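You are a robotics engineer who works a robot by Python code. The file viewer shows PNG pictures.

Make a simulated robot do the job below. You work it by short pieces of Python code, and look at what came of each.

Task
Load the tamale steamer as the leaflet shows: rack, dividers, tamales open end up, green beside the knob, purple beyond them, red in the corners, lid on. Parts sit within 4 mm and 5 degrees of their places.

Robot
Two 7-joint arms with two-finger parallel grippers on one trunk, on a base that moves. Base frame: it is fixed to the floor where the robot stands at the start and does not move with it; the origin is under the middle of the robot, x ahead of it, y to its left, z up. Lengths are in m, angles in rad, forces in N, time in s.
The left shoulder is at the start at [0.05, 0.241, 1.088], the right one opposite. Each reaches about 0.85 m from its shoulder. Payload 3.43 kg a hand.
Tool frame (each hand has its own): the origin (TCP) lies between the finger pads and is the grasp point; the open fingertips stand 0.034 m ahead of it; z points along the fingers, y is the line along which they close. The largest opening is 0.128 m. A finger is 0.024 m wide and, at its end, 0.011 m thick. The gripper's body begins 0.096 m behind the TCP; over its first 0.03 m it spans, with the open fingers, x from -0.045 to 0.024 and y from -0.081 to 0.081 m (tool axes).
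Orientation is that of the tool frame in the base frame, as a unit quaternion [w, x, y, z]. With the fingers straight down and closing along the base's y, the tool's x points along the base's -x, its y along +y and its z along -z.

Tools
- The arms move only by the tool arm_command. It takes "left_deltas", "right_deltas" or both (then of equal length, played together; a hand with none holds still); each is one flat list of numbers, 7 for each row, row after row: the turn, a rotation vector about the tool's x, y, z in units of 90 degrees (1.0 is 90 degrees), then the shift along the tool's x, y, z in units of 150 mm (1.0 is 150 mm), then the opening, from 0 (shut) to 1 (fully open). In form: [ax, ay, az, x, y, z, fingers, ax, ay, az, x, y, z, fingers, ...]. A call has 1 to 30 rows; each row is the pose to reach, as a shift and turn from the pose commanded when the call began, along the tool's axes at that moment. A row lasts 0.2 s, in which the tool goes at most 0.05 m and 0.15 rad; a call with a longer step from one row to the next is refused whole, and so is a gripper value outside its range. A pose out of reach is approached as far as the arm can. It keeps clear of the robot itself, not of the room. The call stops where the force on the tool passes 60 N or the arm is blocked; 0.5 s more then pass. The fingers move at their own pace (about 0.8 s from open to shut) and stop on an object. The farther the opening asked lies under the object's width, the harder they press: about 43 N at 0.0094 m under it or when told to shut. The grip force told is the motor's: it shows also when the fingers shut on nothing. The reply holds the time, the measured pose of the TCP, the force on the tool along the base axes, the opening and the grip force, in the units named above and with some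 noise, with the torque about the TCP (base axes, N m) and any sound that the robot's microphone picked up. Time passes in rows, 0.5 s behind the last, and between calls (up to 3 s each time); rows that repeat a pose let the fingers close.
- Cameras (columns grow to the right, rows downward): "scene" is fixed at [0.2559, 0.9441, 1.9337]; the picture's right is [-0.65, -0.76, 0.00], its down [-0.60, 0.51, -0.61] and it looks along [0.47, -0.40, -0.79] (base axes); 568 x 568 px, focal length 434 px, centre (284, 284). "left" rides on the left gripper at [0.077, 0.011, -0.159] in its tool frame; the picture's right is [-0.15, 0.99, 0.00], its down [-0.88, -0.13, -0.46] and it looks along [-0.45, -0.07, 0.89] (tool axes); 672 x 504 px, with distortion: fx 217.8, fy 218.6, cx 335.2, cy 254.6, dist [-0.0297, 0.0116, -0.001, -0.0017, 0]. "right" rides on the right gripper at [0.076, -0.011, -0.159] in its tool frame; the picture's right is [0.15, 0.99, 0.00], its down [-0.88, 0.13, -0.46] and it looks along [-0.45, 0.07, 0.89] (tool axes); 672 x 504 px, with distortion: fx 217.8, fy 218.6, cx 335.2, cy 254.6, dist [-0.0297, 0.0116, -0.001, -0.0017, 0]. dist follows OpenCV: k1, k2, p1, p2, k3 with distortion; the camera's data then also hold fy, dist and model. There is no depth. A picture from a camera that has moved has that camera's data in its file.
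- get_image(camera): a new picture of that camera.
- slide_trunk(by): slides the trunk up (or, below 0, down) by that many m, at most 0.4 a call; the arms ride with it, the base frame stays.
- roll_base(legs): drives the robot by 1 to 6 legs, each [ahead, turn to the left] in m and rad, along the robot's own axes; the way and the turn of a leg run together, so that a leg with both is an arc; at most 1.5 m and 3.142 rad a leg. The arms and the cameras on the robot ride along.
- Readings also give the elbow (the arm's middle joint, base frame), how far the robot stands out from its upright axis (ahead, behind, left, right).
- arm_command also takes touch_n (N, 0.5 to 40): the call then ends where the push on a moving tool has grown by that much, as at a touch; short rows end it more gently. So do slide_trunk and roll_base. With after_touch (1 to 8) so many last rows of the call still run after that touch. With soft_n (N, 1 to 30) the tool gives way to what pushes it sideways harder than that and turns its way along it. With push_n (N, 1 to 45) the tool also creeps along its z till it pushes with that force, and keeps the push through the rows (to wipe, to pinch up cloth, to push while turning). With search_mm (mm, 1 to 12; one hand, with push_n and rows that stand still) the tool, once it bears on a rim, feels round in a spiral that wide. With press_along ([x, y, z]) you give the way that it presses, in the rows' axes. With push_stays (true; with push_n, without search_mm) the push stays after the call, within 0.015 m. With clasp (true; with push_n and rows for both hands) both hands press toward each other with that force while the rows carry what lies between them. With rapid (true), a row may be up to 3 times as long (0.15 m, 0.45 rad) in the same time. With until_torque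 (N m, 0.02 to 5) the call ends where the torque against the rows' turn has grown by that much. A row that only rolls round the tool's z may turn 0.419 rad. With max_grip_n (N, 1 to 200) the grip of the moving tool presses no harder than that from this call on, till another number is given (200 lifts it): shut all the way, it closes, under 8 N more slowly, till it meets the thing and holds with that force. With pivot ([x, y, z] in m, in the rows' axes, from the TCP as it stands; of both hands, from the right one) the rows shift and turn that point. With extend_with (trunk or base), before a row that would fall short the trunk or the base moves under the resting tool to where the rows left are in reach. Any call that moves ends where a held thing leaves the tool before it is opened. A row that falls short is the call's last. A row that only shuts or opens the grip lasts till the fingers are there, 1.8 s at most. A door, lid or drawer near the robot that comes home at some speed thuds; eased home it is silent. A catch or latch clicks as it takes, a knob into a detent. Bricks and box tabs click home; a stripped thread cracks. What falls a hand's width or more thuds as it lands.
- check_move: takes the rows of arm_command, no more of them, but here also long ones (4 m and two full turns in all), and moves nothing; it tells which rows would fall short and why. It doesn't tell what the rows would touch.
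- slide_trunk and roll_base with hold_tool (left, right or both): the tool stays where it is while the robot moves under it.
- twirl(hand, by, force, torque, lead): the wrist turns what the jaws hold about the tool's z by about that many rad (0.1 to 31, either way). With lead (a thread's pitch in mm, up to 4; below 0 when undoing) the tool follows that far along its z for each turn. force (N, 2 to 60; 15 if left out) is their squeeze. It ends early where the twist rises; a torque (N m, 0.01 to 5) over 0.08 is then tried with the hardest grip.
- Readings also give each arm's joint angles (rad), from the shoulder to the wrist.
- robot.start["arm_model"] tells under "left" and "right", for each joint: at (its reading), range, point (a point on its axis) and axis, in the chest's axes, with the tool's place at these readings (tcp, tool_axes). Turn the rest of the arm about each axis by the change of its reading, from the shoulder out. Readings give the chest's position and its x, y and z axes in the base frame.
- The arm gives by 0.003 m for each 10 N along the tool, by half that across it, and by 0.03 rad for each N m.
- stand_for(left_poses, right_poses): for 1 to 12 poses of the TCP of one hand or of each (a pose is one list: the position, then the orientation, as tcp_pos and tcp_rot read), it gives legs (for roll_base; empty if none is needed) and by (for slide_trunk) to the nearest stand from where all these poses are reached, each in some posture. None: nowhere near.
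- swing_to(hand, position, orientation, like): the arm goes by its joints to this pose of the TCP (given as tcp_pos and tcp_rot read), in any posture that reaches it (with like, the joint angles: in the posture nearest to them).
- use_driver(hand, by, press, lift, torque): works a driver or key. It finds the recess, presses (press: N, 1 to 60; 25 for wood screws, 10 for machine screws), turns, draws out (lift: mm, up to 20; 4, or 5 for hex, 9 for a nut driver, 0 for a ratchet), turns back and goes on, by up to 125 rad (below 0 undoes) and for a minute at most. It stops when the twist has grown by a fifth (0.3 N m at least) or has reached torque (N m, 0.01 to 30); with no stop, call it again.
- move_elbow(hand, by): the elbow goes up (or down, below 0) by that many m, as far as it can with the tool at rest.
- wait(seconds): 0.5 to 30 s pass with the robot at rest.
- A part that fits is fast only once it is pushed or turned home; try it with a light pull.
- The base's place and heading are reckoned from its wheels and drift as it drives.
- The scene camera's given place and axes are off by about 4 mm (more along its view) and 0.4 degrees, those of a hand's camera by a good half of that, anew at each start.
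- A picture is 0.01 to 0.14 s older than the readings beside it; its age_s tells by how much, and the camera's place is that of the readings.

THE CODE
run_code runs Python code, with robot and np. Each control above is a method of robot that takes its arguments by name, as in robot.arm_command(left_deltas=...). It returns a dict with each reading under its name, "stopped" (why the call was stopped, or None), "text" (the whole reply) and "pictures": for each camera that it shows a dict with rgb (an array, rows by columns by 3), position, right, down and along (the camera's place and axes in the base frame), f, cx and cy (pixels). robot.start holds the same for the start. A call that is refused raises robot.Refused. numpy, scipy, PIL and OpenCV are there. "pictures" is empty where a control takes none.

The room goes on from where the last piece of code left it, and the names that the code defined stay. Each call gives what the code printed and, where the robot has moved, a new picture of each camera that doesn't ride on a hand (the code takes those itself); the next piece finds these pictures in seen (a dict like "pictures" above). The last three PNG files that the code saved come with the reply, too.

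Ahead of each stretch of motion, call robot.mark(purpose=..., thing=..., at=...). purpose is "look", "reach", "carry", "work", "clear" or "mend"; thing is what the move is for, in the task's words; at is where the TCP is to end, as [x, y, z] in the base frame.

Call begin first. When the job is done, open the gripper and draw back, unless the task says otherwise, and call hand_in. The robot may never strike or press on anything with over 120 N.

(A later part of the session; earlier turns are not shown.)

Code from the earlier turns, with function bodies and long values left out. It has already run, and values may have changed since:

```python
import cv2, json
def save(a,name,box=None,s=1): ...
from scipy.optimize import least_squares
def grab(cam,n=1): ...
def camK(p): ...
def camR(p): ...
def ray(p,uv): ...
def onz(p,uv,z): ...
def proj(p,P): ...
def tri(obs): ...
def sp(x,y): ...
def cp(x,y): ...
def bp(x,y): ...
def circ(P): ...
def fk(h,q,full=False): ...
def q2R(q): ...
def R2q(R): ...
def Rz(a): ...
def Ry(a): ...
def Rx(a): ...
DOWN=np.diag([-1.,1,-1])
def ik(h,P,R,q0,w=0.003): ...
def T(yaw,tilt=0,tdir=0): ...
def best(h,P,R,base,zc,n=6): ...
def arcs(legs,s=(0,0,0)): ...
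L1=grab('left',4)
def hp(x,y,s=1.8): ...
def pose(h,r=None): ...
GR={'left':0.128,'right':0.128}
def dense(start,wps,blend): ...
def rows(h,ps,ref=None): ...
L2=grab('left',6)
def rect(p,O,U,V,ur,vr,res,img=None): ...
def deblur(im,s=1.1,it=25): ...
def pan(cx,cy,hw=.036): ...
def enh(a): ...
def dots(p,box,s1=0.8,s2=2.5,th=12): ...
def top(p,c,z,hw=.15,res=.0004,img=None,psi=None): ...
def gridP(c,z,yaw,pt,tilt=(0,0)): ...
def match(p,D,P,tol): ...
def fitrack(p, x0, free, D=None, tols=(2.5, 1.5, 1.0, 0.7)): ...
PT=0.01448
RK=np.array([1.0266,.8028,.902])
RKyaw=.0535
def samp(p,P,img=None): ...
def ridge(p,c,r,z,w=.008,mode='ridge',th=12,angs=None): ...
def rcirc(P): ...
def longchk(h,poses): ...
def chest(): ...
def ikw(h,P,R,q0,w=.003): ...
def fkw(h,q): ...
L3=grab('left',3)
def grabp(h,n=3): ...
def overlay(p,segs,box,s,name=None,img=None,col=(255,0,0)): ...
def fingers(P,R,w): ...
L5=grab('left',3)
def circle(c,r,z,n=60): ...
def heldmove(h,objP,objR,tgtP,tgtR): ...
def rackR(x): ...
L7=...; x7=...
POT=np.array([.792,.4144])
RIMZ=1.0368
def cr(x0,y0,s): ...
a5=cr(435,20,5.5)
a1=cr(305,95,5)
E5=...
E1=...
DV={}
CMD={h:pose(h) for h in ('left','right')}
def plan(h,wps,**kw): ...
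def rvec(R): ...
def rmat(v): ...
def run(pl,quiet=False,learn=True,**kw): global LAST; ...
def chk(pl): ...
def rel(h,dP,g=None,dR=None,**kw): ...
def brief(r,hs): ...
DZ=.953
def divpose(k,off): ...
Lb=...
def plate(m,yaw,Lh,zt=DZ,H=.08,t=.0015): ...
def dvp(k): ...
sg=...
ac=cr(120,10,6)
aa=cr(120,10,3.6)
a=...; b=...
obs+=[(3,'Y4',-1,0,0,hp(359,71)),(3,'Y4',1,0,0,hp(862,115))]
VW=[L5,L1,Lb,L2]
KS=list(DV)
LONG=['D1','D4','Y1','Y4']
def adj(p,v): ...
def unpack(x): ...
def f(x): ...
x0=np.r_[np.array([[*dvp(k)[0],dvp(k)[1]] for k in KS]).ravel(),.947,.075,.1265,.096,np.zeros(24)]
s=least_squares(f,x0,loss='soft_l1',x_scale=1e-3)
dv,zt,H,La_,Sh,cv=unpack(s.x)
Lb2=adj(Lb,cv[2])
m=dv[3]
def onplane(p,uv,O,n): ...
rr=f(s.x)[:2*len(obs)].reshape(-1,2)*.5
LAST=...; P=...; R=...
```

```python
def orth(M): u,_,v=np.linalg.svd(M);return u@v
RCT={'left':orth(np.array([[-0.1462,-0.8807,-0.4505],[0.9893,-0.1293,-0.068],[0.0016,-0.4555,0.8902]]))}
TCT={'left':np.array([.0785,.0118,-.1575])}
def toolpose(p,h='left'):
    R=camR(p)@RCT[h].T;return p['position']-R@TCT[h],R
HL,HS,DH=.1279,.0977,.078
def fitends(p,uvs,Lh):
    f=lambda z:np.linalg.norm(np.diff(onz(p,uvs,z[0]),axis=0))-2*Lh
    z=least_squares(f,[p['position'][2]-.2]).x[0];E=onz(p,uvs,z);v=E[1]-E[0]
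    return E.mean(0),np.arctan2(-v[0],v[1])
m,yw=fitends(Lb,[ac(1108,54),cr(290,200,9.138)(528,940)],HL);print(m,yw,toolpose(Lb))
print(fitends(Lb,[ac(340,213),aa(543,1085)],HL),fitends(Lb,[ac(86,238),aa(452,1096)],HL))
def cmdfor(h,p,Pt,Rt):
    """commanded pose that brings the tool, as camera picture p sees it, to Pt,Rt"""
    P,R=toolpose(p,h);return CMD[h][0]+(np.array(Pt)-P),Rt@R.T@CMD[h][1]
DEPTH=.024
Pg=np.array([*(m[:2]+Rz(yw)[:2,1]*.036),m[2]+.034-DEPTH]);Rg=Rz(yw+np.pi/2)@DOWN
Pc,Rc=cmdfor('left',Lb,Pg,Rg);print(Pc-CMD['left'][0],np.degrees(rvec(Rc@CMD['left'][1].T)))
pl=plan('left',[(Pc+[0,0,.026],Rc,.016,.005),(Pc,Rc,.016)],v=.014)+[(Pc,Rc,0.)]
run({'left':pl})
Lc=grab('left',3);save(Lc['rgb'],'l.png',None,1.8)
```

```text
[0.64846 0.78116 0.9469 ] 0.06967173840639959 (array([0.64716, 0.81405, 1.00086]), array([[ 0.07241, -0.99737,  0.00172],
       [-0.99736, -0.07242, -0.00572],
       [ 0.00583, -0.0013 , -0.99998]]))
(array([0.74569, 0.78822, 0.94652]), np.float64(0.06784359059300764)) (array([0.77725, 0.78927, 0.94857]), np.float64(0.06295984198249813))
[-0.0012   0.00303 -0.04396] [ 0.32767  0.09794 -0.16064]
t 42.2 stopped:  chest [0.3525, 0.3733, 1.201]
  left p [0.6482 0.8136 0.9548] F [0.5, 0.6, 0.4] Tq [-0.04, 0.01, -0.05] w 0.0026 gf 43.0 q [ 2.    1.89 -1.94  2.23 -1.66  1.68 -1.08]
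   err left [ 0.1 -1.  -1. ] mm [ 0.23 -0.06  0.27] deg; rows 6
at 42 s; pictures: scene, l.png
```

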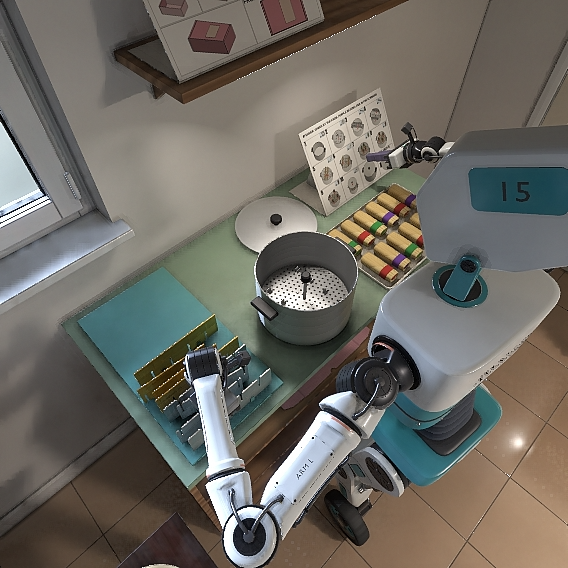

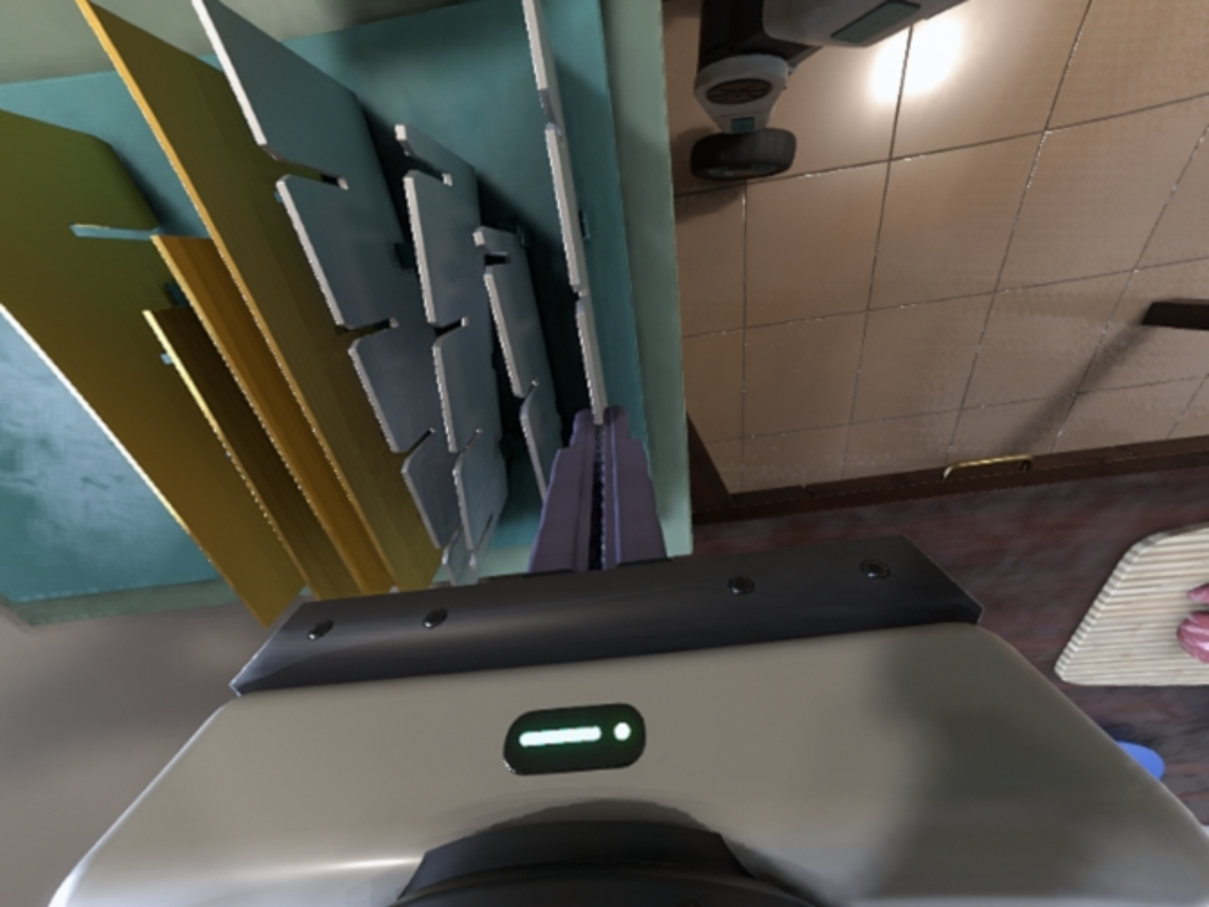

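```python
RKP=np.array([.7925,.4135,.8955]);RKY=.069
def slotpose(kind,s,off,zb):
    """TCP pose that holds a divider of that kind over place s with its lower edge at height zb"""
    Rr=Rz(RKY)
    if kind=='D': P=RKP+Rr@[s,off,0];R=Rz(RKY+np.pi/2)@DOWN
    else: P=RKP+Rr@[-off,s,0];R=Rz(RKY+np.pi)@DOWN
    P[2]=zb+DH+.034-DEPTH;return P,R
P,R=CMD['left'];Pt,Rt=slotpose('D',.029,.036,RIMZ+.012)
robot.mark(purpose='carry',thing='long steel divider',at=[float(x) for x in slotpose('D',.029,.036,RKP[2])[0]])
pl=plan('left',[(P+[0,0,.02],R,0)],v=.008,n=3)
pl+=plan('left',[(P+[0,0,.14],R,0,.05),(np.array([.70,.68,1.16]),Rt,0,.05),(Pt+[0,0,.02],Rt,0,.02),(Pt,Rt,0)],start=pl[-1][:2],v=.04)
if chk({'left':pl}): run({'left':pl})
Ld=grab('left',3);xd=fitrack(Ld,[*RKP,RKY,PT,0,0],[0,1,2,3,5,6],tols=(3,2,1.5,1,.7));print(xd)
print(rcirc(onz(Ld,ridge(Ld,POT,.1375,RIMZ,w=.006),RIMZ)))
save(Ld['rgb'],'l.png',None,1.8);save(Ld['rgb'],'a.png',(260,0,380,270),4.5)
```

```text
rows 18 left hand would fall short: row 16, 17, 18 (row 16: joint 1, 2 at its end (1 is at the shoulder); short by 0.015 m and 0.0 rad; another posture of the arm reaches the last pose; with extend_with the robot looks for a place from which the rows are in reach)
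numpy/_core/fromnumeric.py:3860: RuntimeWarning: Mean of empty slice.
  return _methods._mean(a, axis=axis, dtype=dtype,
numpy/_core/_methods.py:144: RuntimeWarning: invalid value encountered in scalar divide
  ret = ret.dtype.type(ret / rcount)
(array([0.7925 , 0.4135 , 0.8955 , 0.069  , 0.01448, 0.     , 0.     ]), 0, nan)
Traceback (most recent call last):
  File "code36", line 15, in <module>
    print(rcirc(onz(Ld,ridge(Ld,POT,.1375,RIMZ,w=.006),RIMZ)))
                ~~~^^^^^^^^^^^^^^^^^^^^^^^^^^^^^^^^^^^^^^^^^
  File "code2", line 20, in onz
    r=ray(p,uv); t=(z-p['position'][2])/r[:,2]
  File "code2", line 16, in ray
    n=cv2.undistortPointsIter(uv,camK(p),None if d is None else np.array(d,float),None,None,(cv2.TERM_CRITERIA_COUNT,30,0)).reshape(-1,2)
      ~~~~~~~~~~~~~~~~~~~~~~~^^^^^^^^^^^^^^^^^^^^^^^^^^^^^^^^^^^^^^^^^^^^^^^^^^^^^^^^^^^^^^^^^^^^^^^^^^^^^^^^^^^^^^^^^^^^^^
cv2.error: OpenCV(4.12.0) /io/opencv/modules/calib3d/src/undistort.dispatch.cpp:347: error: (-215:Assertion failed) CV_IS_MAT(_src) && CV_IS_MAT(_dst) && (_src->rows == 1 || _src->cols == 1) && (_dst->rows == 1 || _dst->cols == 1) && _src->cols + _src->rows - 1 == _dst->rows + _dst->cols - 1 && (CV_MAT_TYPE(_src->type) == CV_32FC2 || CV_MAT_TYPE(_src->type) == CV_64FC2) && (CV_MAT_TYPE(_dst->type) == CV_32FC2 || CV_MAT_TYPE(_dst->type) == CV_64FC2) in function 'cvUndistortPointsInternal'
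at 42 s; pictures: scene
```

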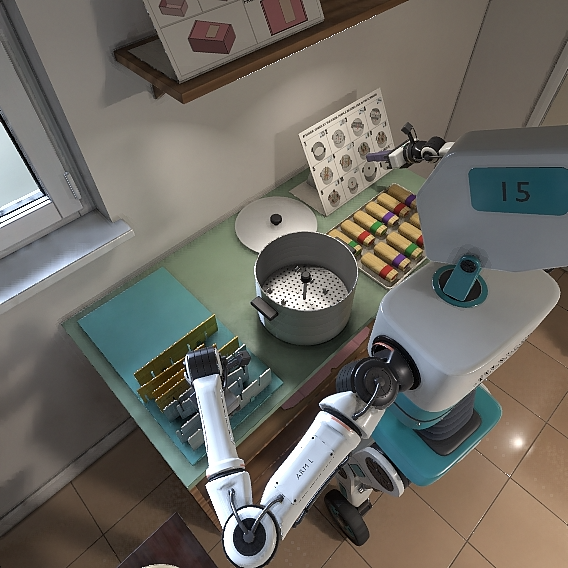

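```python
P,R=CMD['left']
print(LAST['left_elbow'])
def mk(wp):
    pl=plan('left',[(P+[0,0,.02],R,0)],v=.008,n=3)
    return pl+plan('left',[(np.array(w[:3]),R,0,w[3]) for w in wp]+[(Pt,Rt,0)],start=pl[-1][:2],v=.04)
for wp in [[(P[0],P[1],1.065,.02),(.76,.79,1.09,.04),(.80,.70,1.15,.04),(*Pt[:2],1.155,.02)],
           [(P[0],P[1],1.06,.015),(.80,.81,1.065,.04),(.82,.72,1.15,.04),(*Pt[:2],1.155,.02)],
           [(P[0],P[1],1.07,.03),(.74,.72,1.15,.04),(*Pt[:2],1.155,.02)]]:
    pl=mk(wp);print(len(pl),chk({'left':pl}))
```

```text
[0.3652, 0.915, 1.1592]
19 True
20 True
18 True
at 42 s; pictures: scene
```

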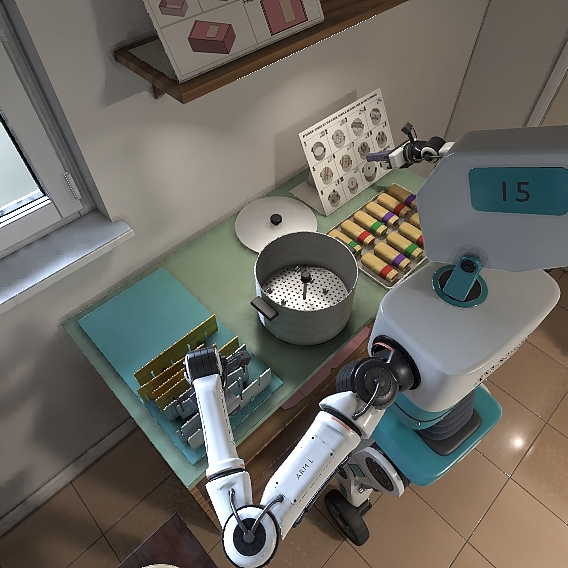

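```python
pl=mk([(P[0],P[1],1.065,.02),(.76,.80,1.09,.04),(.80,.725,1.158,.04),(*Pt[:2],1.158,.02)])
if chk({'left':pl}):
    run({'left':pl})
    Ld=grab('left',3);xd=fitrack(Ld,[*RKP,RKY,PT,0,0],[0,1,2,3,5,6],tols=(3,2,1.5,1,.7));print(xd)
    print(rcirc(onz(Ld,ridge(Ld,POT,.1375,RIMZ,w=.006),RIMZ)))
    save(Ld['rgb'],'l.png',None,1.8);save(Ld['rgb'],'a.png',(260,0,380,270),4.5)
```

```text
t 46.6 stopped:  chest [0.3536, 0.374, 1.1998]
  left p [0.8189 0.451  1.1369] F [-0.1, -0.1, -1.6] Tq [0.04, 0.0, 0.01] w 0.0026 gf 43.4 q [ 2.01  0.46 -1.63  1.54 -1.18  1.72 -0.34]
   err left [-0.  -0.4  0.1] mm [0.24 0.09 0.26] deg; rows 20
(array([ 0.7915 ,  0.41656,  0.89538,  0.06834,  0.01448,  0.00099, -0.00165]), 201, 0.09066472412827133)
(array([0.79158, 0.41601, 0.13775]), np.float64(0.00024904622415378164), 97)
at 47 s; pictures: scene, l.png, a.png
```

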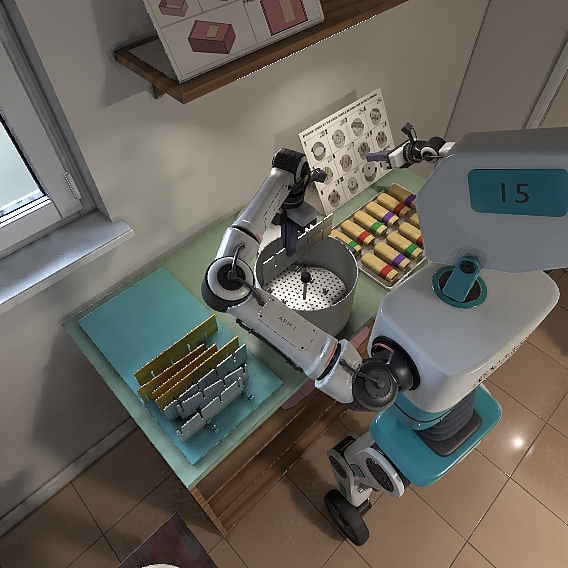

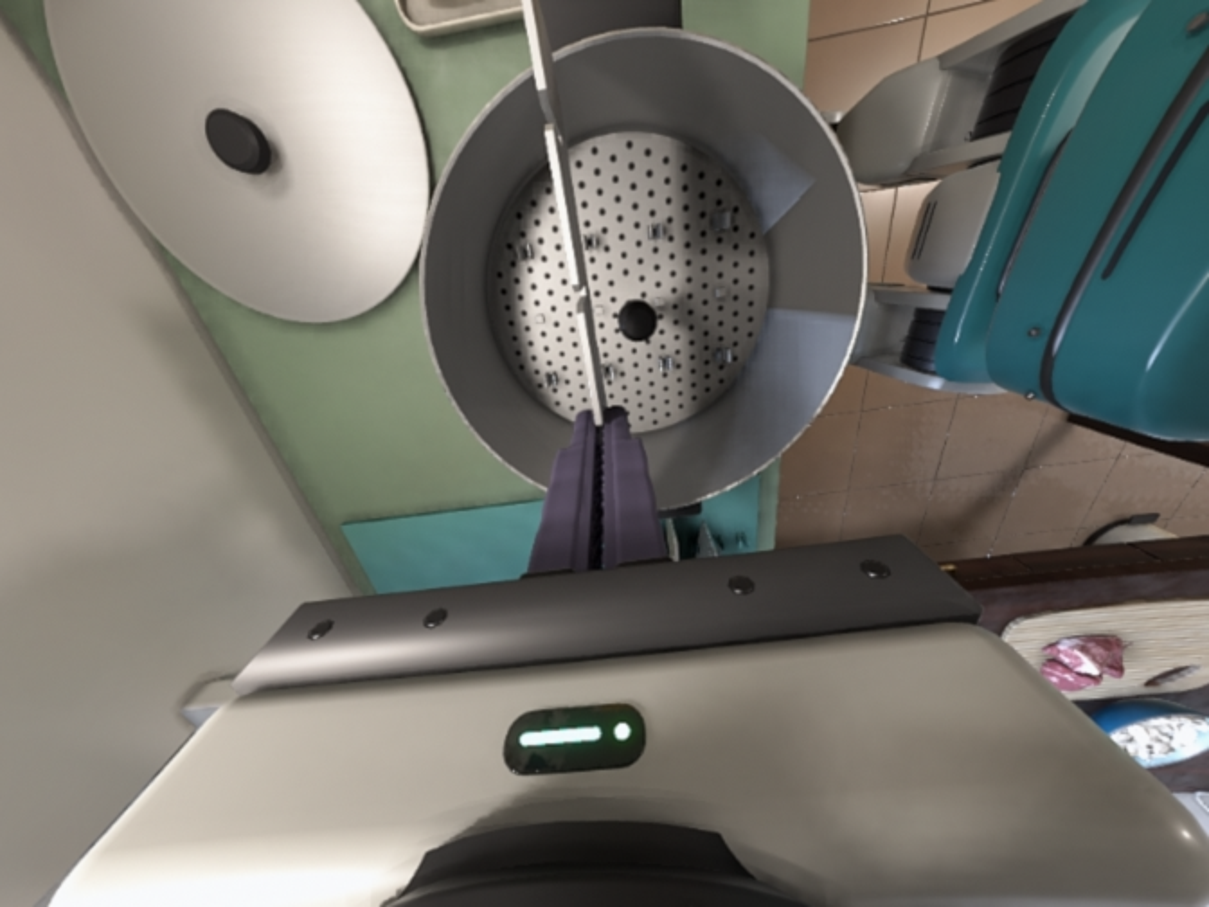

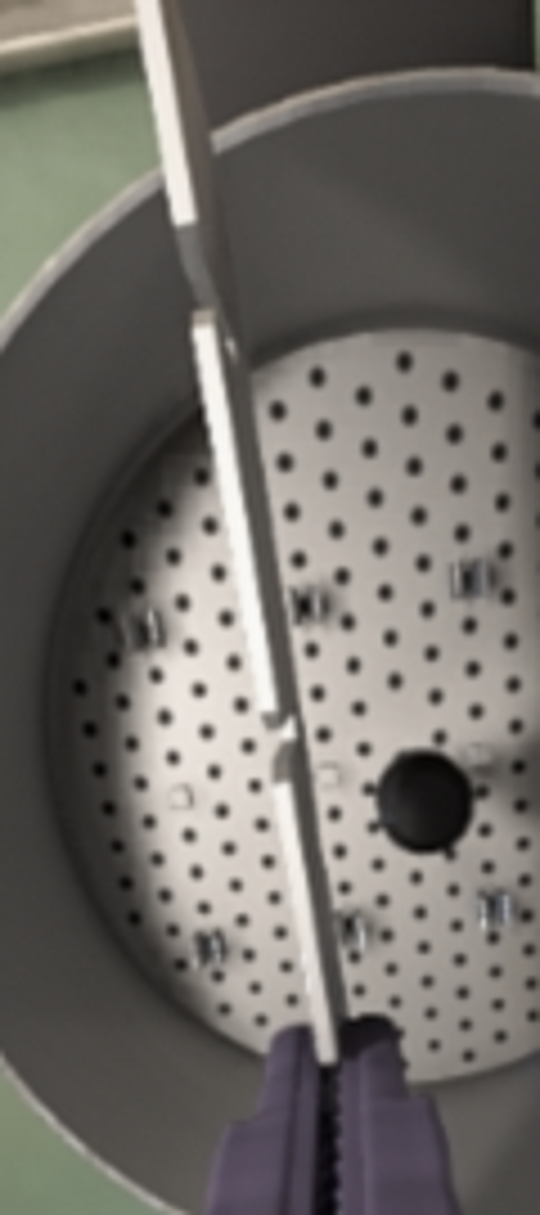

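```python
def toolcam(p,h='left'):
    q=dict(p);q['position']=TCT[h].copy();q['right'],q['down'],q['along']=RCT[h].T;return q
def rackcam(p,x):
    R=rackR(x);q=dict(p);q['position']=R.T@(p['position']-x[:3]);q['right'],q['down'],q['along']=(R.T@camR(p)).T;return q
ad=cr(260,0,4.5);tc=toolcam(Ld)
pts=[ad(*q) for q in [(150,2),(186,222),(205,322),(271,712),(284,780),(327,1055)]]
for z in [.008,.010,.012]:
    E=onz(tc,pts,z);print(z,E[:,0],E[:,1],E[1:3,0].mean()-E[3:5,0].mean())
# clips in the rack's frame, from several views
ims=[]
for p,x in [(L3,fitrack(L3,[*RK,RKyaw,PT,0,0],[0,1,2,3,5,6])[0]),(L7,x7[0]),(Ld,xd[0])]:
    rc=rackcam(p,x);row=[]
    for c in [(-.0875,-.059),(-.0875,0),(-.0875,.059),(-.029,-.059),(-.029,0),(-.029,.059)]:
        im=rect(rc,[*c,0],[0,-1,0],[-1,0,0],(-.012,.012-1e-9),(-.012,.012-1e-9),.0001).astype(np.uint8).copy()
        cv2.line(im,(120,0),(120,239),(255,0,0),1);cv2.line(im,(0,120),(239,120),(255,0,0),1);row.append(im)
    ims.append(np.hstack(row));print(rc['position'])
save(np.vstack(ims),'a.png')
```

```text
0.008 [0.15024 0.13018 0.11981 0.0712  0.06108 0.01373] [-0.00073 -0.00086 -0.00058 -0.00042 -0.00015 -0.00053] 0.0588529102630727
0.01 [0.15111 0.1308  0.1203  0.07111 0.06087 0.01295] [-0.00088 -0.00102 -0.00073 -0.00057 -0.00029 -0.00068] 0.059564123680149086
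0.012 [0.15197 0.13143 0.1208  0.07102 0.06066 0.01217] [-0.00103 -0.00117 -0.00087 -0.00072 -0.00044 -0.00083] 0.060275337097225504
[-0.15636 -0.02259  0.30995]
[-0.12561 -0.01694  0.22454]
[ 0.019   -0.04407  0.39953]
at 47 s; pictures: a.png
```

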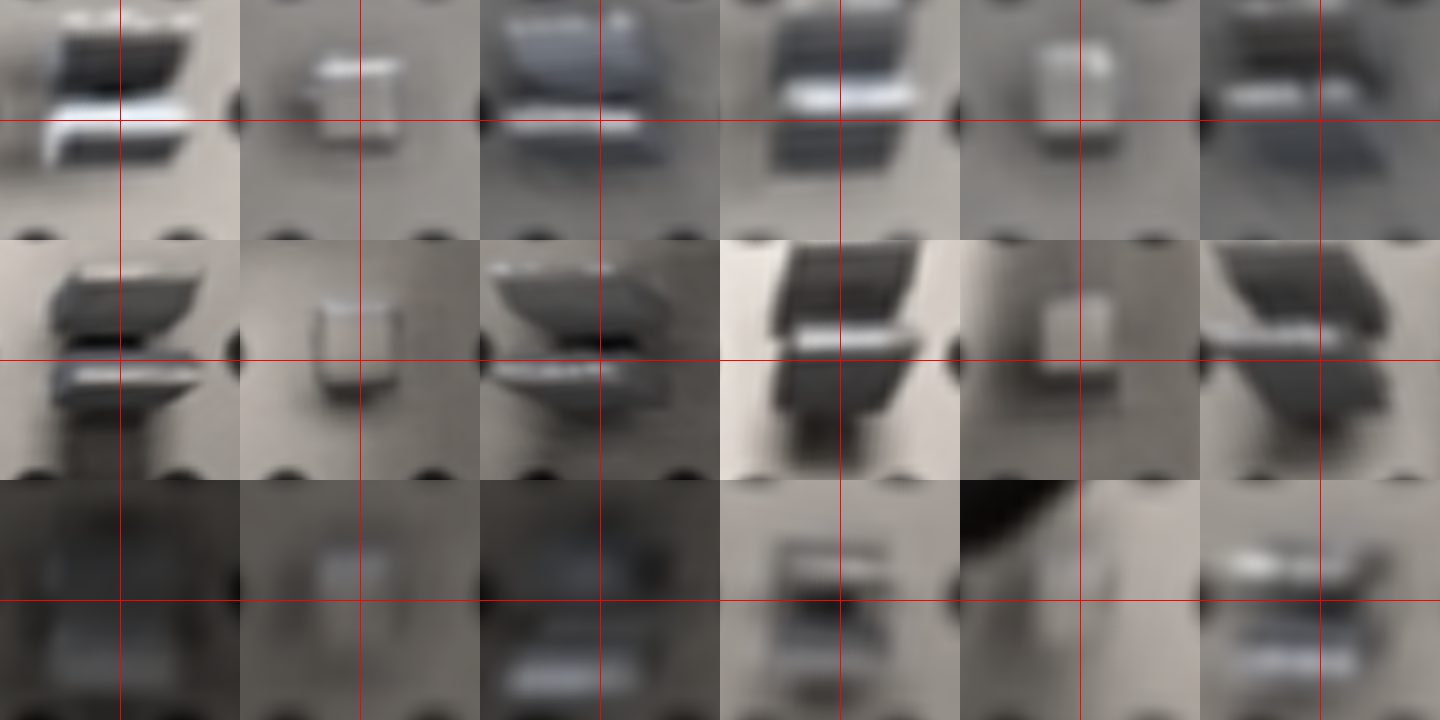

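```python
def edge_y(p,z,xs,y0,w=.003,sign=1,h='left'):
    tc=toolcam(p,h);ys=np.linspace(y0-w,y0+w,61);o=[]
    for x in xs:
        g=np.mean([samp(tc,np.c_[np.full(61,x+dx),ys,np.full(61,z)]) for dx in (-.002,-.001,0,.001,.002)],0);dg=np.gradient(g)*sign;i=dg.argmax();o.append((x,ys[i],dg[i]))
    return np.array(o)
xs=np.arange(.02,.115,.006)
eb=edge_y(Ld,.086,xs,.001,w=.002);print('bottom +y edge',np.round(eb[:,1]*1000,1),np.round(eb[:,2],1))
et=edge_y(Ld,.008,xs,-.002,w=.002);print('top -y edge',np.round(et[:,1]*1000,1))
et=edge_y(Ld,.008,xs,.001,w=.0015,sign=-1);print('top +y edge',np.round(et[:,1]*1000,1))
HELD=dict(c=np.array([.037,-.0005,.086]),yaw=-.002)   # middle of the lower edge, tool frame
def divstate(p,x,kind):
    P,R=toolpose(p);Rr=rackR(x);c=Rr.T@(P+R@HELD['c']-x[:3]);Rd=Rr.T@R@Rz(HELD['yaw'])
    want=Rz(np.pi/2 if kind=='D' else np.pi)@DOWN
    return c,rvec(Rd@want.T)
def divcmd(p,x,kind,s,hb):
    Rr=rackR(x);want=Rr@Rz(np.pi/2 if kind=='D' else np.pi)@DOWN@Rz(-HELD['yaw'])
    c=x[:3]+Rr@([s,0,hb] if kind=='D' else [0,s,hb])
    return cmdfor('left',p,c-want@HELD['c'],want)
print(divstate(Ld,xd[0],'D'))
Pc,Rc=divcmd(Ld,xd[0],'D',.029,.022);print(Pc-CMD['left'][0])
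pl=plan('left',[(np.array([*Pc[:2],CMD['left'][0][2]-.008]),Rc,0,.003),(Pc,Rc,0)],v=.02)
run({'left':pl},learn=False)
Le=grab('left',3);xe=fitrack(Le,xd[0],[0,1,2,3,5,6],tols=(4,3,2,1.5,1,.7));print(xe,divstate(Le,xe[0],'D'))
save(Le['rgb'],'a.png',(240,40,420,280),5)
```

```text
bottom +y edge [0.7 1.  0.8 0.4 0.7 0.8 0.9 0.9 0.7 0.7 0.8 0.7 0.6 0.6 0.7 0.7] [1.8 4.  4.9 5.1 4.9 4.5 5.  6.2 5.9 4.9 4.9 4.4 5.  4.9 4.4 4.9]
top -y edge [-2.1 -2.1 -2.2 -4.  -4.  -4.  -4.  -4.  -4.  -3.9 -3.9 -3.8 -3.9 -2.3 -2.5 -2.5]
top +y edge [1.  1.  0.8 0.9 1.  0.8 0.8 1.  2.5 0.7 0.8 0.6 0.7 0.6 0.6 0.6]
(array([ 0.03041, -0.00178,  0.15612]), array([0.00302, 0.0028 , 0.00681]))
[-0.00132  0.00207 -0.13423]
t 48.7 stopped:  chest [0.3521, 0.3725, 1.1995]
  left p [0.8194 0.4531 1.0015] F [-0.9, 0.0, -1.7] Tq [0.08, 0.0, -0.01] w 0.0026 gf 42.5 q [ 1.81  0.51 -1.76  1.7  -1.38  1.48 -0.28]
   err left [ 1.8 -0.2 -1.1] mm [ 0.1  -0.18  0.09] deg; rows 9
(array([ 0.78964,  0.41551,  0.8962 ,  0.06828,  0.01448, -0.00051,  0.00438]), 185, 0.140087993651834) (array([0.03082, 0.0011 , 0.02232]), array([-0.00063, -0.00601, -0.00198]))
at 49 s; pictures: scene, a.png
```

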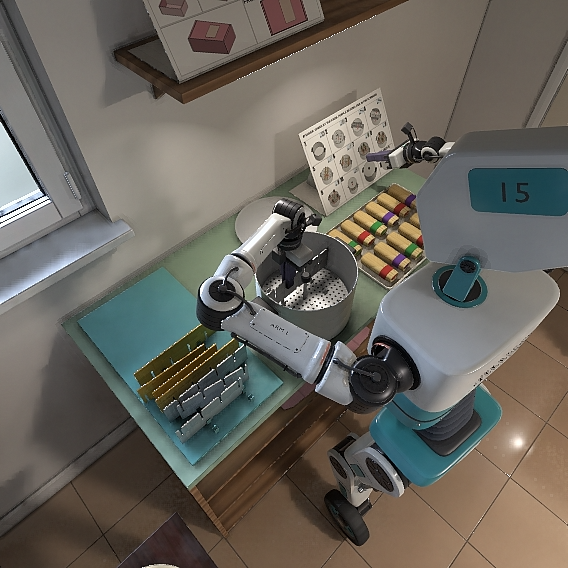

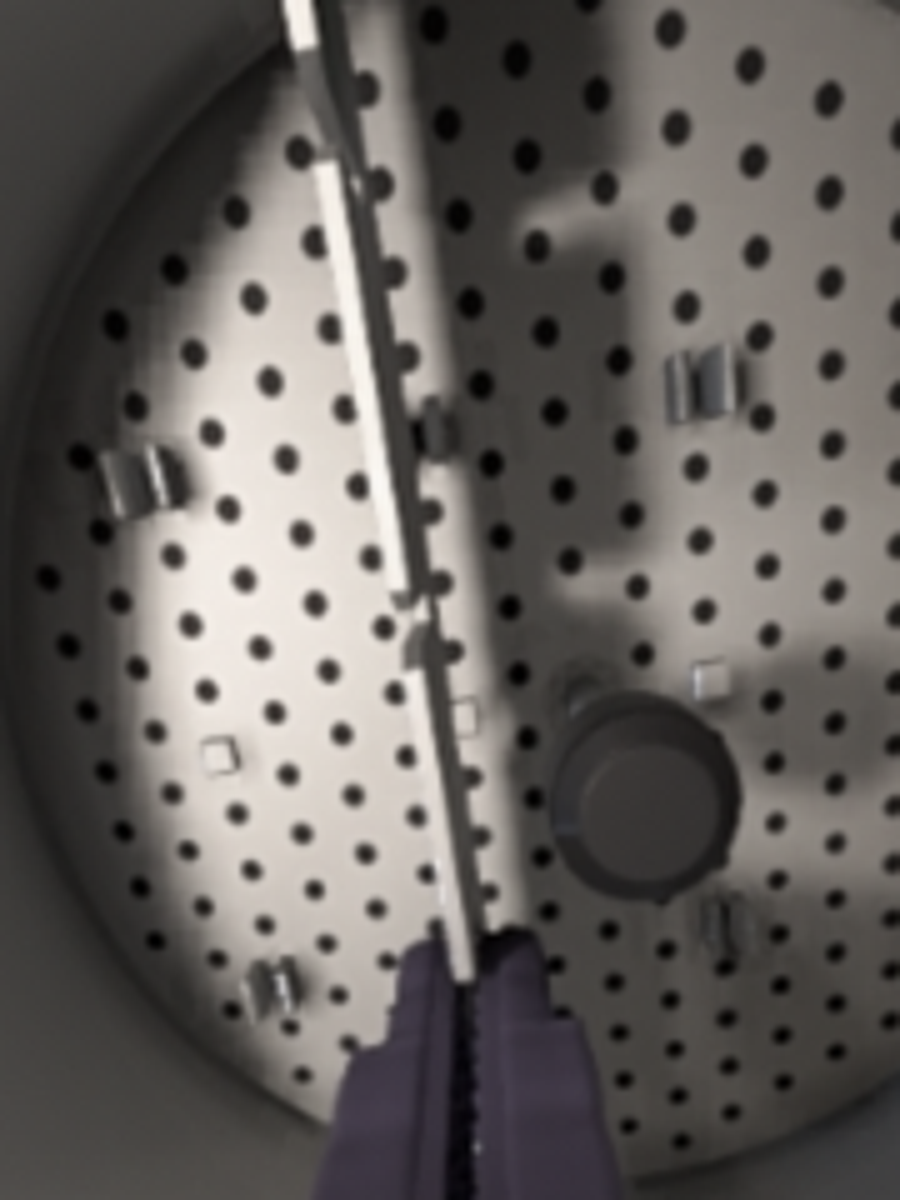

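```python
HELD=dict(c=np.array([.037,-.0007,.086]),yaw=-.002)
def insert(p,x,kind,s,h1,h2=-.004,touch=4,v=.005):
    Pa,Ra=divcmd(p,x,kind,s,h1);Pb,Rb=divcmd(p,x,kind,s,h2)
    pl=[(Pa,Ra,0)]+plan('left',[(Pb,Rb,0)],start=(Pa,Ra),v=v)
    run({'left':pl},learn=False,touch_n=touch)
    p=grab('left',2);x2=fitrack(p,x,[0,1,2,3,5,6],tols=(4,3,2,1.5,1,.7));print(x2,'\n',divstate(p,x2[0],kind))
    return p,x2[0]
Lf,xf=insert(Le,xe[0],'D',.029,.019)
save(Lf['rgb'],'a.png',(240,40,420,280),5)
```

```text
t 50.6 stopped: stopped in row 7 (left hand): the force on the tool changed by as much as was asked; the c chest [0.352, 0.3724, 1.1995]
  left p [0.8157 0.4537 0.9799] F [0.5, 1.1, -0.9] Tq [0.11, -0.02, 0.01] w 0.0026 gf 42.8 q [ 1.77  0.51 -1.77  1.71 -1.41  1.44 -0.27]
   err left [-0.3  1.7  0. ] mm [-0.   -0.29 -0.11] deg; rows 7
(array([ 0.79059,  0.41603,  0.89398,  0.06899,  0.01448, -0.00212,  0.00191]), 167, 0.18883787820787715) 
 (array([0.02886, 0.00036, 0.00018]), array([ 0.00033,  0.00067, -0.00223]))
at 51 s; pictures: scene, a.png
```

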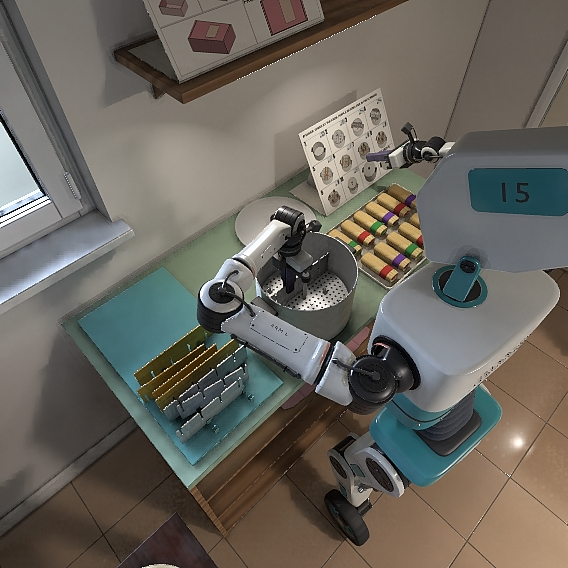

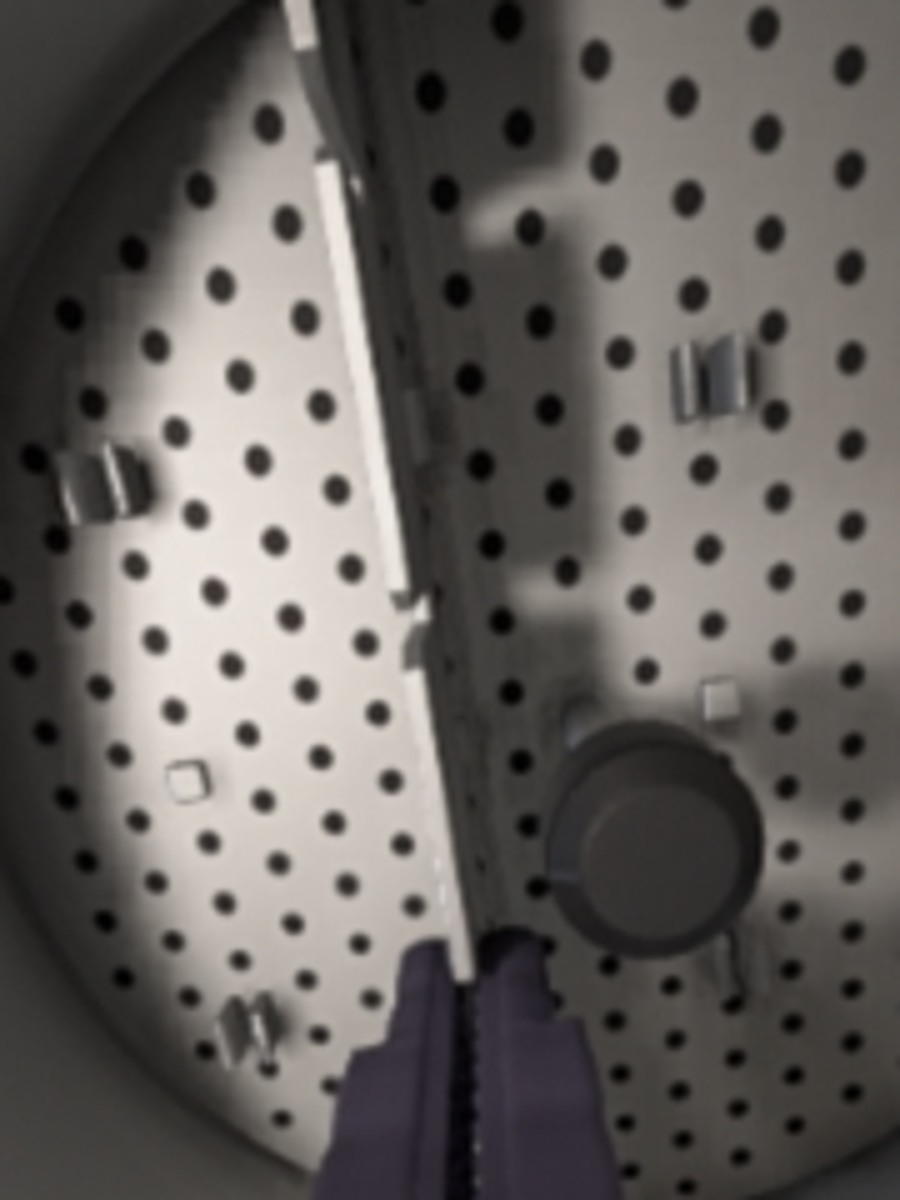

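```python
DVE={k:np.array([dv[i][0]-.0015,dv[i][1]+.003,dv[i][2]]) for i,k in enumerate(KS)}   # as the left camera sees them from above
COFF=np.array([.002,-.002,-.001])
def pregrasp(k,off):
    e=DVE[k];return np.array([*(e[:2]+Rz(e[2])[:2,1]*off),.947+.034+.016])+COFF,Rz(e[2]+np.pi/2)@DOWN
def release_to(k,off,what,nxt,op=.016):
    P,R=CMD['left'];Pp,Rp=pregrasp(k,off)
    robot.mark(purpose='clear',thing=what,at=[float(P[0]),float(P[1]),1.09])
    pl=[(P,R,op)];g0=GR['left'];GR['left']=op
    Rm=rmat(.6*rvec(Rp@R.T))@R
    p2=plan('left',[(np.array([P[0],P[1],1.10]),R,op,.035),(np.array([(P[0]+Pp[0])/2+.01,.66,1.10]),Rm,op,.08),(Pp+[0,0,.035],Rp,op,.025),(Pp,Rp,op)],v=.04)
    if not chk({'left':pl+p2}): GR['left']=g0;return None
    run({'left':pl},quiet=True,learn=False)
    robot.mark(purpose='reach',thing=nxt,at=[float(Pp[0]),float(Pp[1]),.956])
    run({'left':p2})
    return grab('left',3)
def fittop(p,k,z=.947):
    e=DVE[k];Lh=HL if k in LONG else HS;Rr=Rz(e[2]);O=np.array([e[0],e[1],z])
    im=rect(p,O,Rr[:,1],Rr[:,0],(-.15,.15),(-.012,.012),.0002).astype(np.uint8).copy()
    for y in (-Lh,Lh,0): cv2.line(im,(int((y+.15)/.0002),0),(int((y+.15)/.0002),25),(255,0,0),1)
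    for x in range(0,1500,50): cv2.circle(im,(x,60),1,(255,0,0),-1)
    return im
Lg=release_to('D4',.036,'long steel divider','long steel divider')
save(fittop(Lg,'D4'),'a.png');save(Lg['rgb'],'l.png',None,1.8)
```

```text
t 54.6 stopped:  chest [0.3531, 0.3729, 1.2013]
  left p [0.7438 0.8235 0.9941] F [0.3, 0.1, -0.3] Tq [0.0, 0.01, -0.03] w 0.0166 gf 0.1 q [ 1.82  1.56 -1.72  1.89 -1.54  1.66 -1.11]
   err left [-1.2  1.5 -1.9] mm [ 0.    0.   -0.09] deg; rows 15
at 55 s; pictures: scene, a.png, l.png
```

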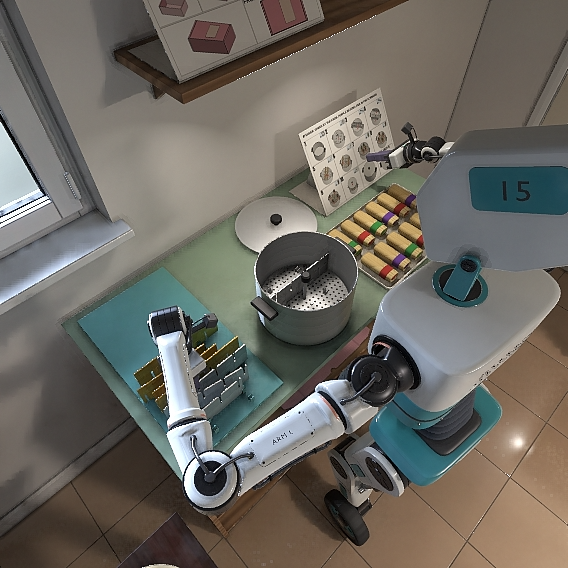

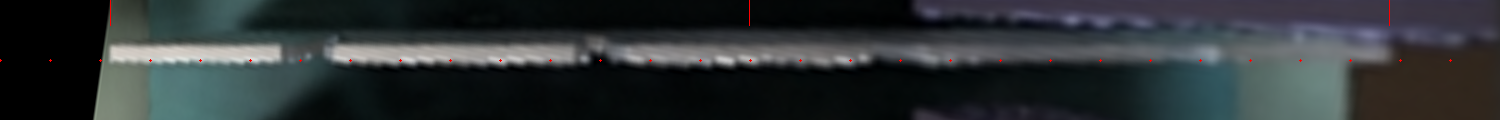

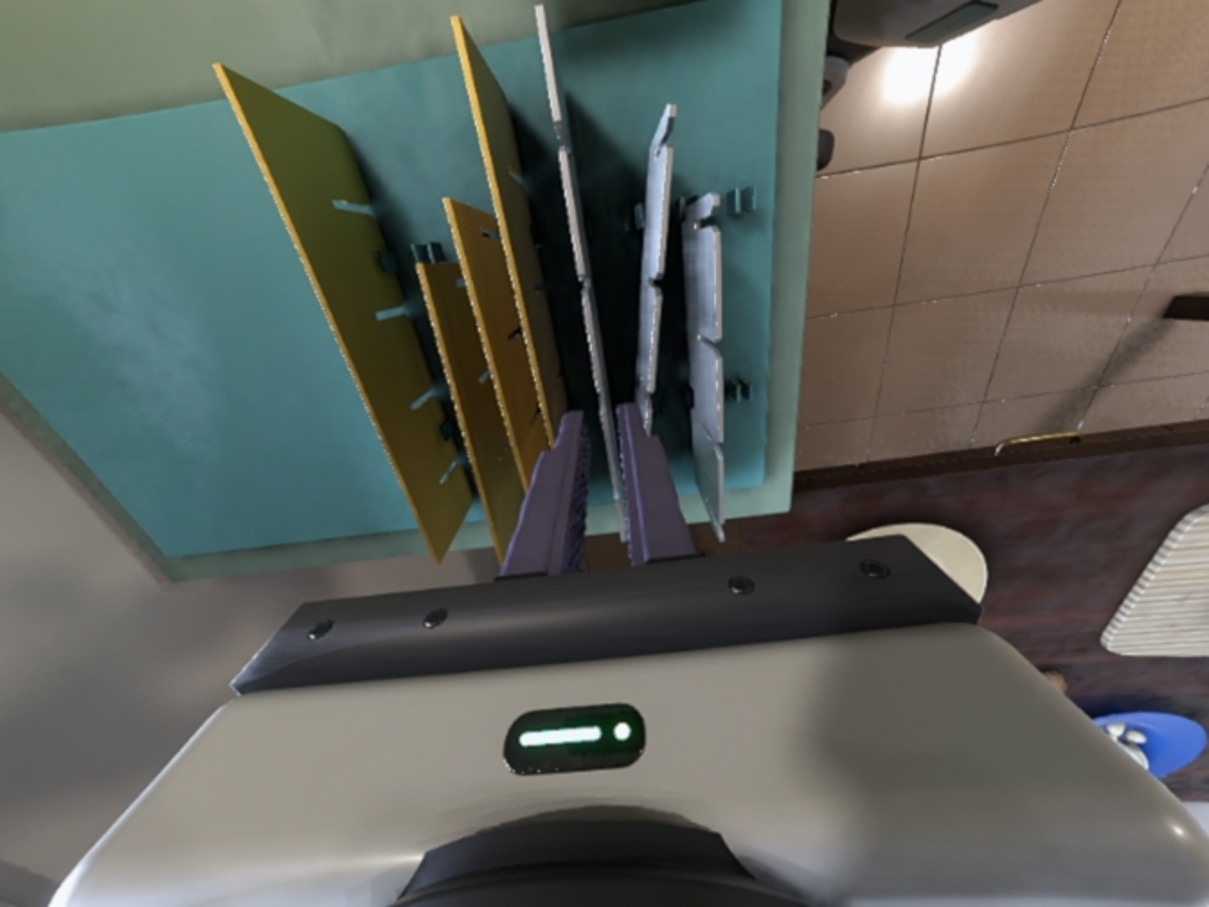

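```python
TCT['left']=np.array([.0785,.0125,-.1575])
def gripdiv(p,k,off,e1,e2,kind,s,what,z=.947,via=None,hover=None,bias=0.):
    e=DVE[k];Lh=HL if k in LONG else HS;Rr=Rz(e[2]);O=np.array([e[0],e[1],z])
    E=[O+Rr[:,1]*(u*.0002-.15)+Rr[:,0]*(v*.0002-.012) for u,v in (e1,e2)]
    m,yw=fitends(p,proj(p,E),Lh);print('divider',m,yw)
    m[2]=.5*m[2]+.5*.947
    Pg=np.array([*(m[:2]+Rz(yw)[:2,1]*off+Rz(yw)[:2,0]*bias),m[2]+.034-DEPTH]);Rg=Rz(yw+np.pi/2+.002)@DOWN@Rz(0)
    Pc,Rc=cmdfor('left',p,Pg,Rg);op=GR['left']
    pl=plan('left',[(Pc+[0,0,.027],Rc,op,.005),(Pc,Rc,op)],v=.014)+[(Pc,Rc,0.)]
    run({'left':pl},learn=False)
    return grab('left',2)
def carrydiv(kind,s,off,what,via=None):
    P,R=CMD['left'];Pt,Rt=slotpose(kind,s,off,RIMZ+.012)
    robot.mark(purpose='carry',thing=what,at=[float(x) for x in slotpose(kind,s,off,RKP[2])[0]])
    pl=plan('left',[(P+[0,0,.02],R,0)],v=.008,n=3)
    if via is None: via=[(P[0],P[1],1.075,.03,0),(max(P[0],.79),.74+off*.5,1.158,.05,.3)]
    wp=[(np.array(w[:3]),rmat(w[4]*rvec(Rt@R.T))@R,0,w[3]) for w in via]
    pl+=plan('left',wp+[(np.array([*Pt[:2],1.158]),Rt,0,.02),(Pt,Rt,0)],start=pl[-1][:2],v=.04)
    if not chk({'left':pl}): return None,None
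    run({'left':pl})
    p=grab('left',3);x=fitrack(p,[.791,.416,.8955,RKY,PT,0,0],[0,1,2,3,5,6],tols=(3,2,1.5,1,.7));print(x)
    return p,x[0]
def heldstrip(p,z=.008):
    im=rect(toolcam(p),[0,0,z],[1,0,0],[0,1,0],(0,.16),(-.008,.008),.0001).astype(np.uint8).copy()
    for x in range(0,1600,100): cv2.circle(im,(x,80),2,(255,0,0),-1)
    return im
Lh_=gripdiv(Lg,'D4',.036,(110,53),(1391,53),'D',-.029,'long steel divider')
if 0.0015<LAST['left_grip_width']<.004:
    Li,xi=carrydiv('D',-.029,.036,'long steel divider')
    save(heldstrip(Li),'a.png');save(Li['rgb'],'l.png',(170,0,470,290),3.5)
```

```text
divider [0.74418 0.78804 0.94732] 0.07087973163219635
t 56.7 stopped:  chest [0.353, 0.3728, 1.2013]
  left p [0.7448 0.8218 0.9547] F [-2.0, -0.5, -1.0] Tq [-0.01, 0.12, -0.09] w 0.0025 gf 42.9 q [ 1.74  1.56 -1.77  1.9  -1.58  1.54 -1.1 ]
   err left [ 0.9  1.6 -1. ] mm [ 0.09  0.4  -0.27] deg; rows 6
t 60.7 stopped:  chest [0.3519, 0.3737, 1.198]
  left p [0.7623 0.4458 1.1378] F [0.3, -0.7, -1.8] Tq [0.07, 0.03, 0.01] w 0.0024 gf 42.9 q [ 2.03  0.51 -1.58  1.76 -1.13  1.7  -0.16]
   err left [ 1.2 -1.6  1. ] mm [ 0.08 -0.08  0.1 ] deg; rows 18
(array([ 0.78954,  0.41828,  0.89465,  0.06729,  0.01448,  0.00301, -0.00109]), 174, 0.11051644981054745)
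at 61 s; pictures: scene, a.png, l.png
```

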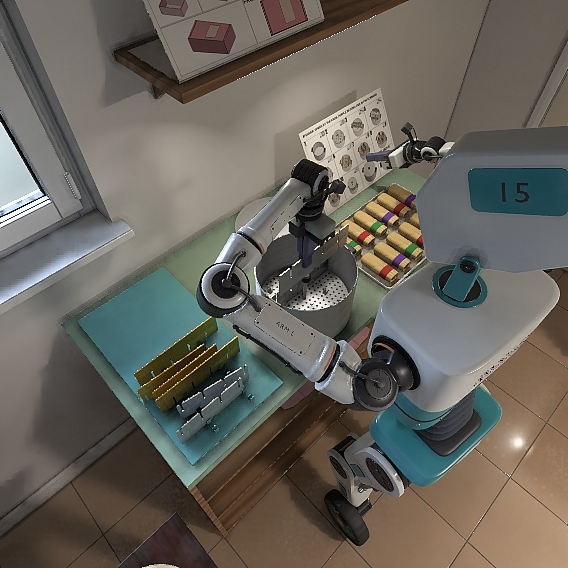

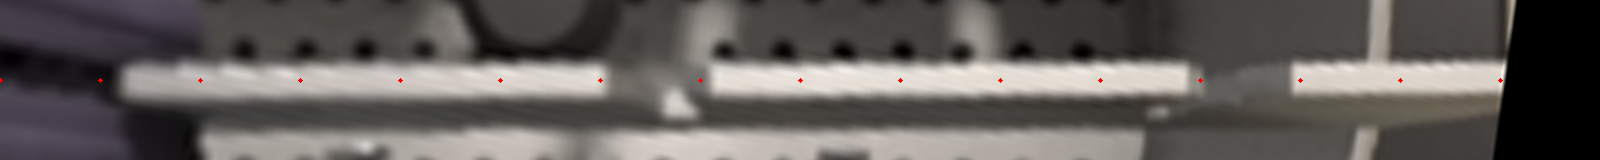

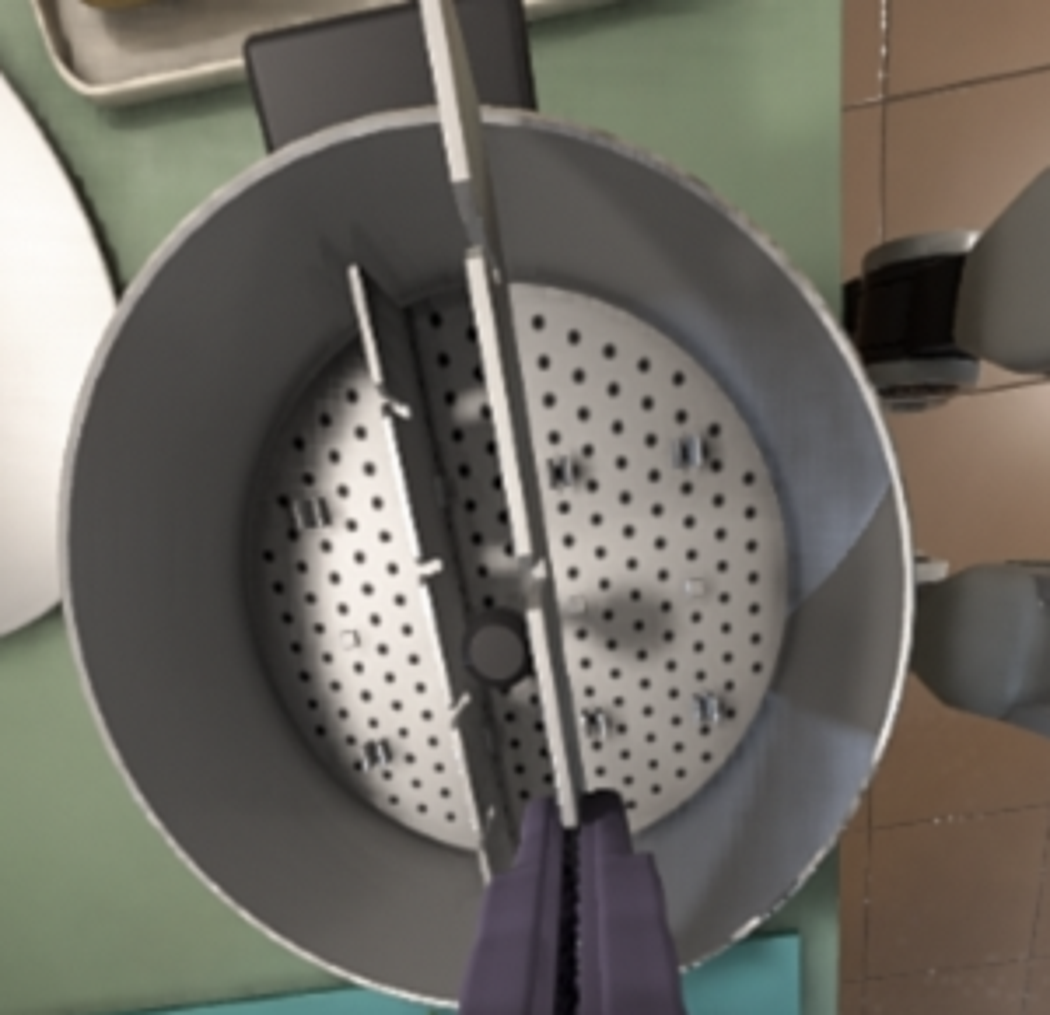

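```python
HELD=dict(c=np.array([.0369,0,.0857]),yaw=-.002)
def lower(p,x,kind,s,hb):
    print('at rim',divstate(p,x,kind))
    Pc,Rc=divcmd(p,x,kind,s,hb)
    pl=plan('left',[(np.array([*Pc[:2],CMD['left'][0][2]-.008]),Rc,0,.003),(Pc,Rc,0)],v=.02)
    run({'left':pl},learn=False)
    p=grab('left',3);x2=fitrack(p,x,[0,1,2,3,5,6],tols=(4,3,2,1.5,1,.7));print(x2,'\n',divstate(p,x2[0],kind))
    return p,x2
def model(x,placed):
    sg=[];R=rackR(x)
    for kind,s in placed:
        Lh=HL if abs(s)<.05 else HS
        pts=[(s,-Lh,0),(s,-Lh,DH),(s,Lh,DH),(s,Lh,0)]
        if kind=='Y': pts=[(b,a,c) for a,b,c in pts]
        sg.append([x[:3]+R@np.array(q) for q in pts])
    return sg
Lj,xj=lower(Li,xi,'D',-.029,.022)
overlay(Lj,model(xj[0],[('D',.029)]),(170,0,470,290),3.5,'a.png')
c,e=divstate(Lj,xj[0],'D')
if xj[1]>80 and abs(c[0]+.029)<.004 and abs(c[1])<.004:
    Lk,xk=insert(Lj,xj[0],'D',-.029,.019)
    save(Lk['rgb'],'b.png',(170,0,470,290),3.5)
```

```text
at rim (array([-0.02467, -0.00264,  0.15748]), array([0.00131, 0.00055, 0.00551]))
t 62.7 stopped:  chest [0.353, 0.3741, 1.1994]
  left p [0.7583 0.4501 1.0025] F [0.6, 0.3, -2.0] Tq [0.05, -0.01, -0.01] w 0.0024 gf 43.0 q [ 1.83  0.56 -1.75  1.94 -1.38  1.46 -0.09]
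   err left [0.9 0.5 0.8] mm [ 0.21 -0.1  -0.1 ] deg; rows 9
(array([ 0.79022,  0.4165 ,  0.89553,  0.06629,  0.01448,  0.00157, -0.00179]), 147, 0.14569615574396466) 
 (array([-0.02903,  0.00185,  0.02264]), array([ 0.00037, -0.00148, -0.00247]))
t 64.8 stopped: stopped in row 8 (left hand): the force on the tool changed by as much as was asked; the c chest [0.353, 0.3741, 1.1994]
  left p [0.7594 0.4487 0.9799] F [0.3, 0.7, -1.5] Tq [0.05, -0.01, 0.0] w 0.0024 gf 43.0 q [ 1.79  0.55 -1.77  1.94 -1.43  1.43 -0.08]
   err left [1.8 0.8 0. ] mm [ 0.16 -0.26 -0.24] deg; rows 8
(array([0.78919, 0.41631, 0.89529, 0.06915, 0.01448, 0.00268, 0.00148]), 124, 0.1574030732515916) 
 (array([-0.02906, -0.0002 ,  0.00077]), array([-0.00088, -0.00272, -0.00283]))
at 65 s; pictures: scene, a.png, b.png
```

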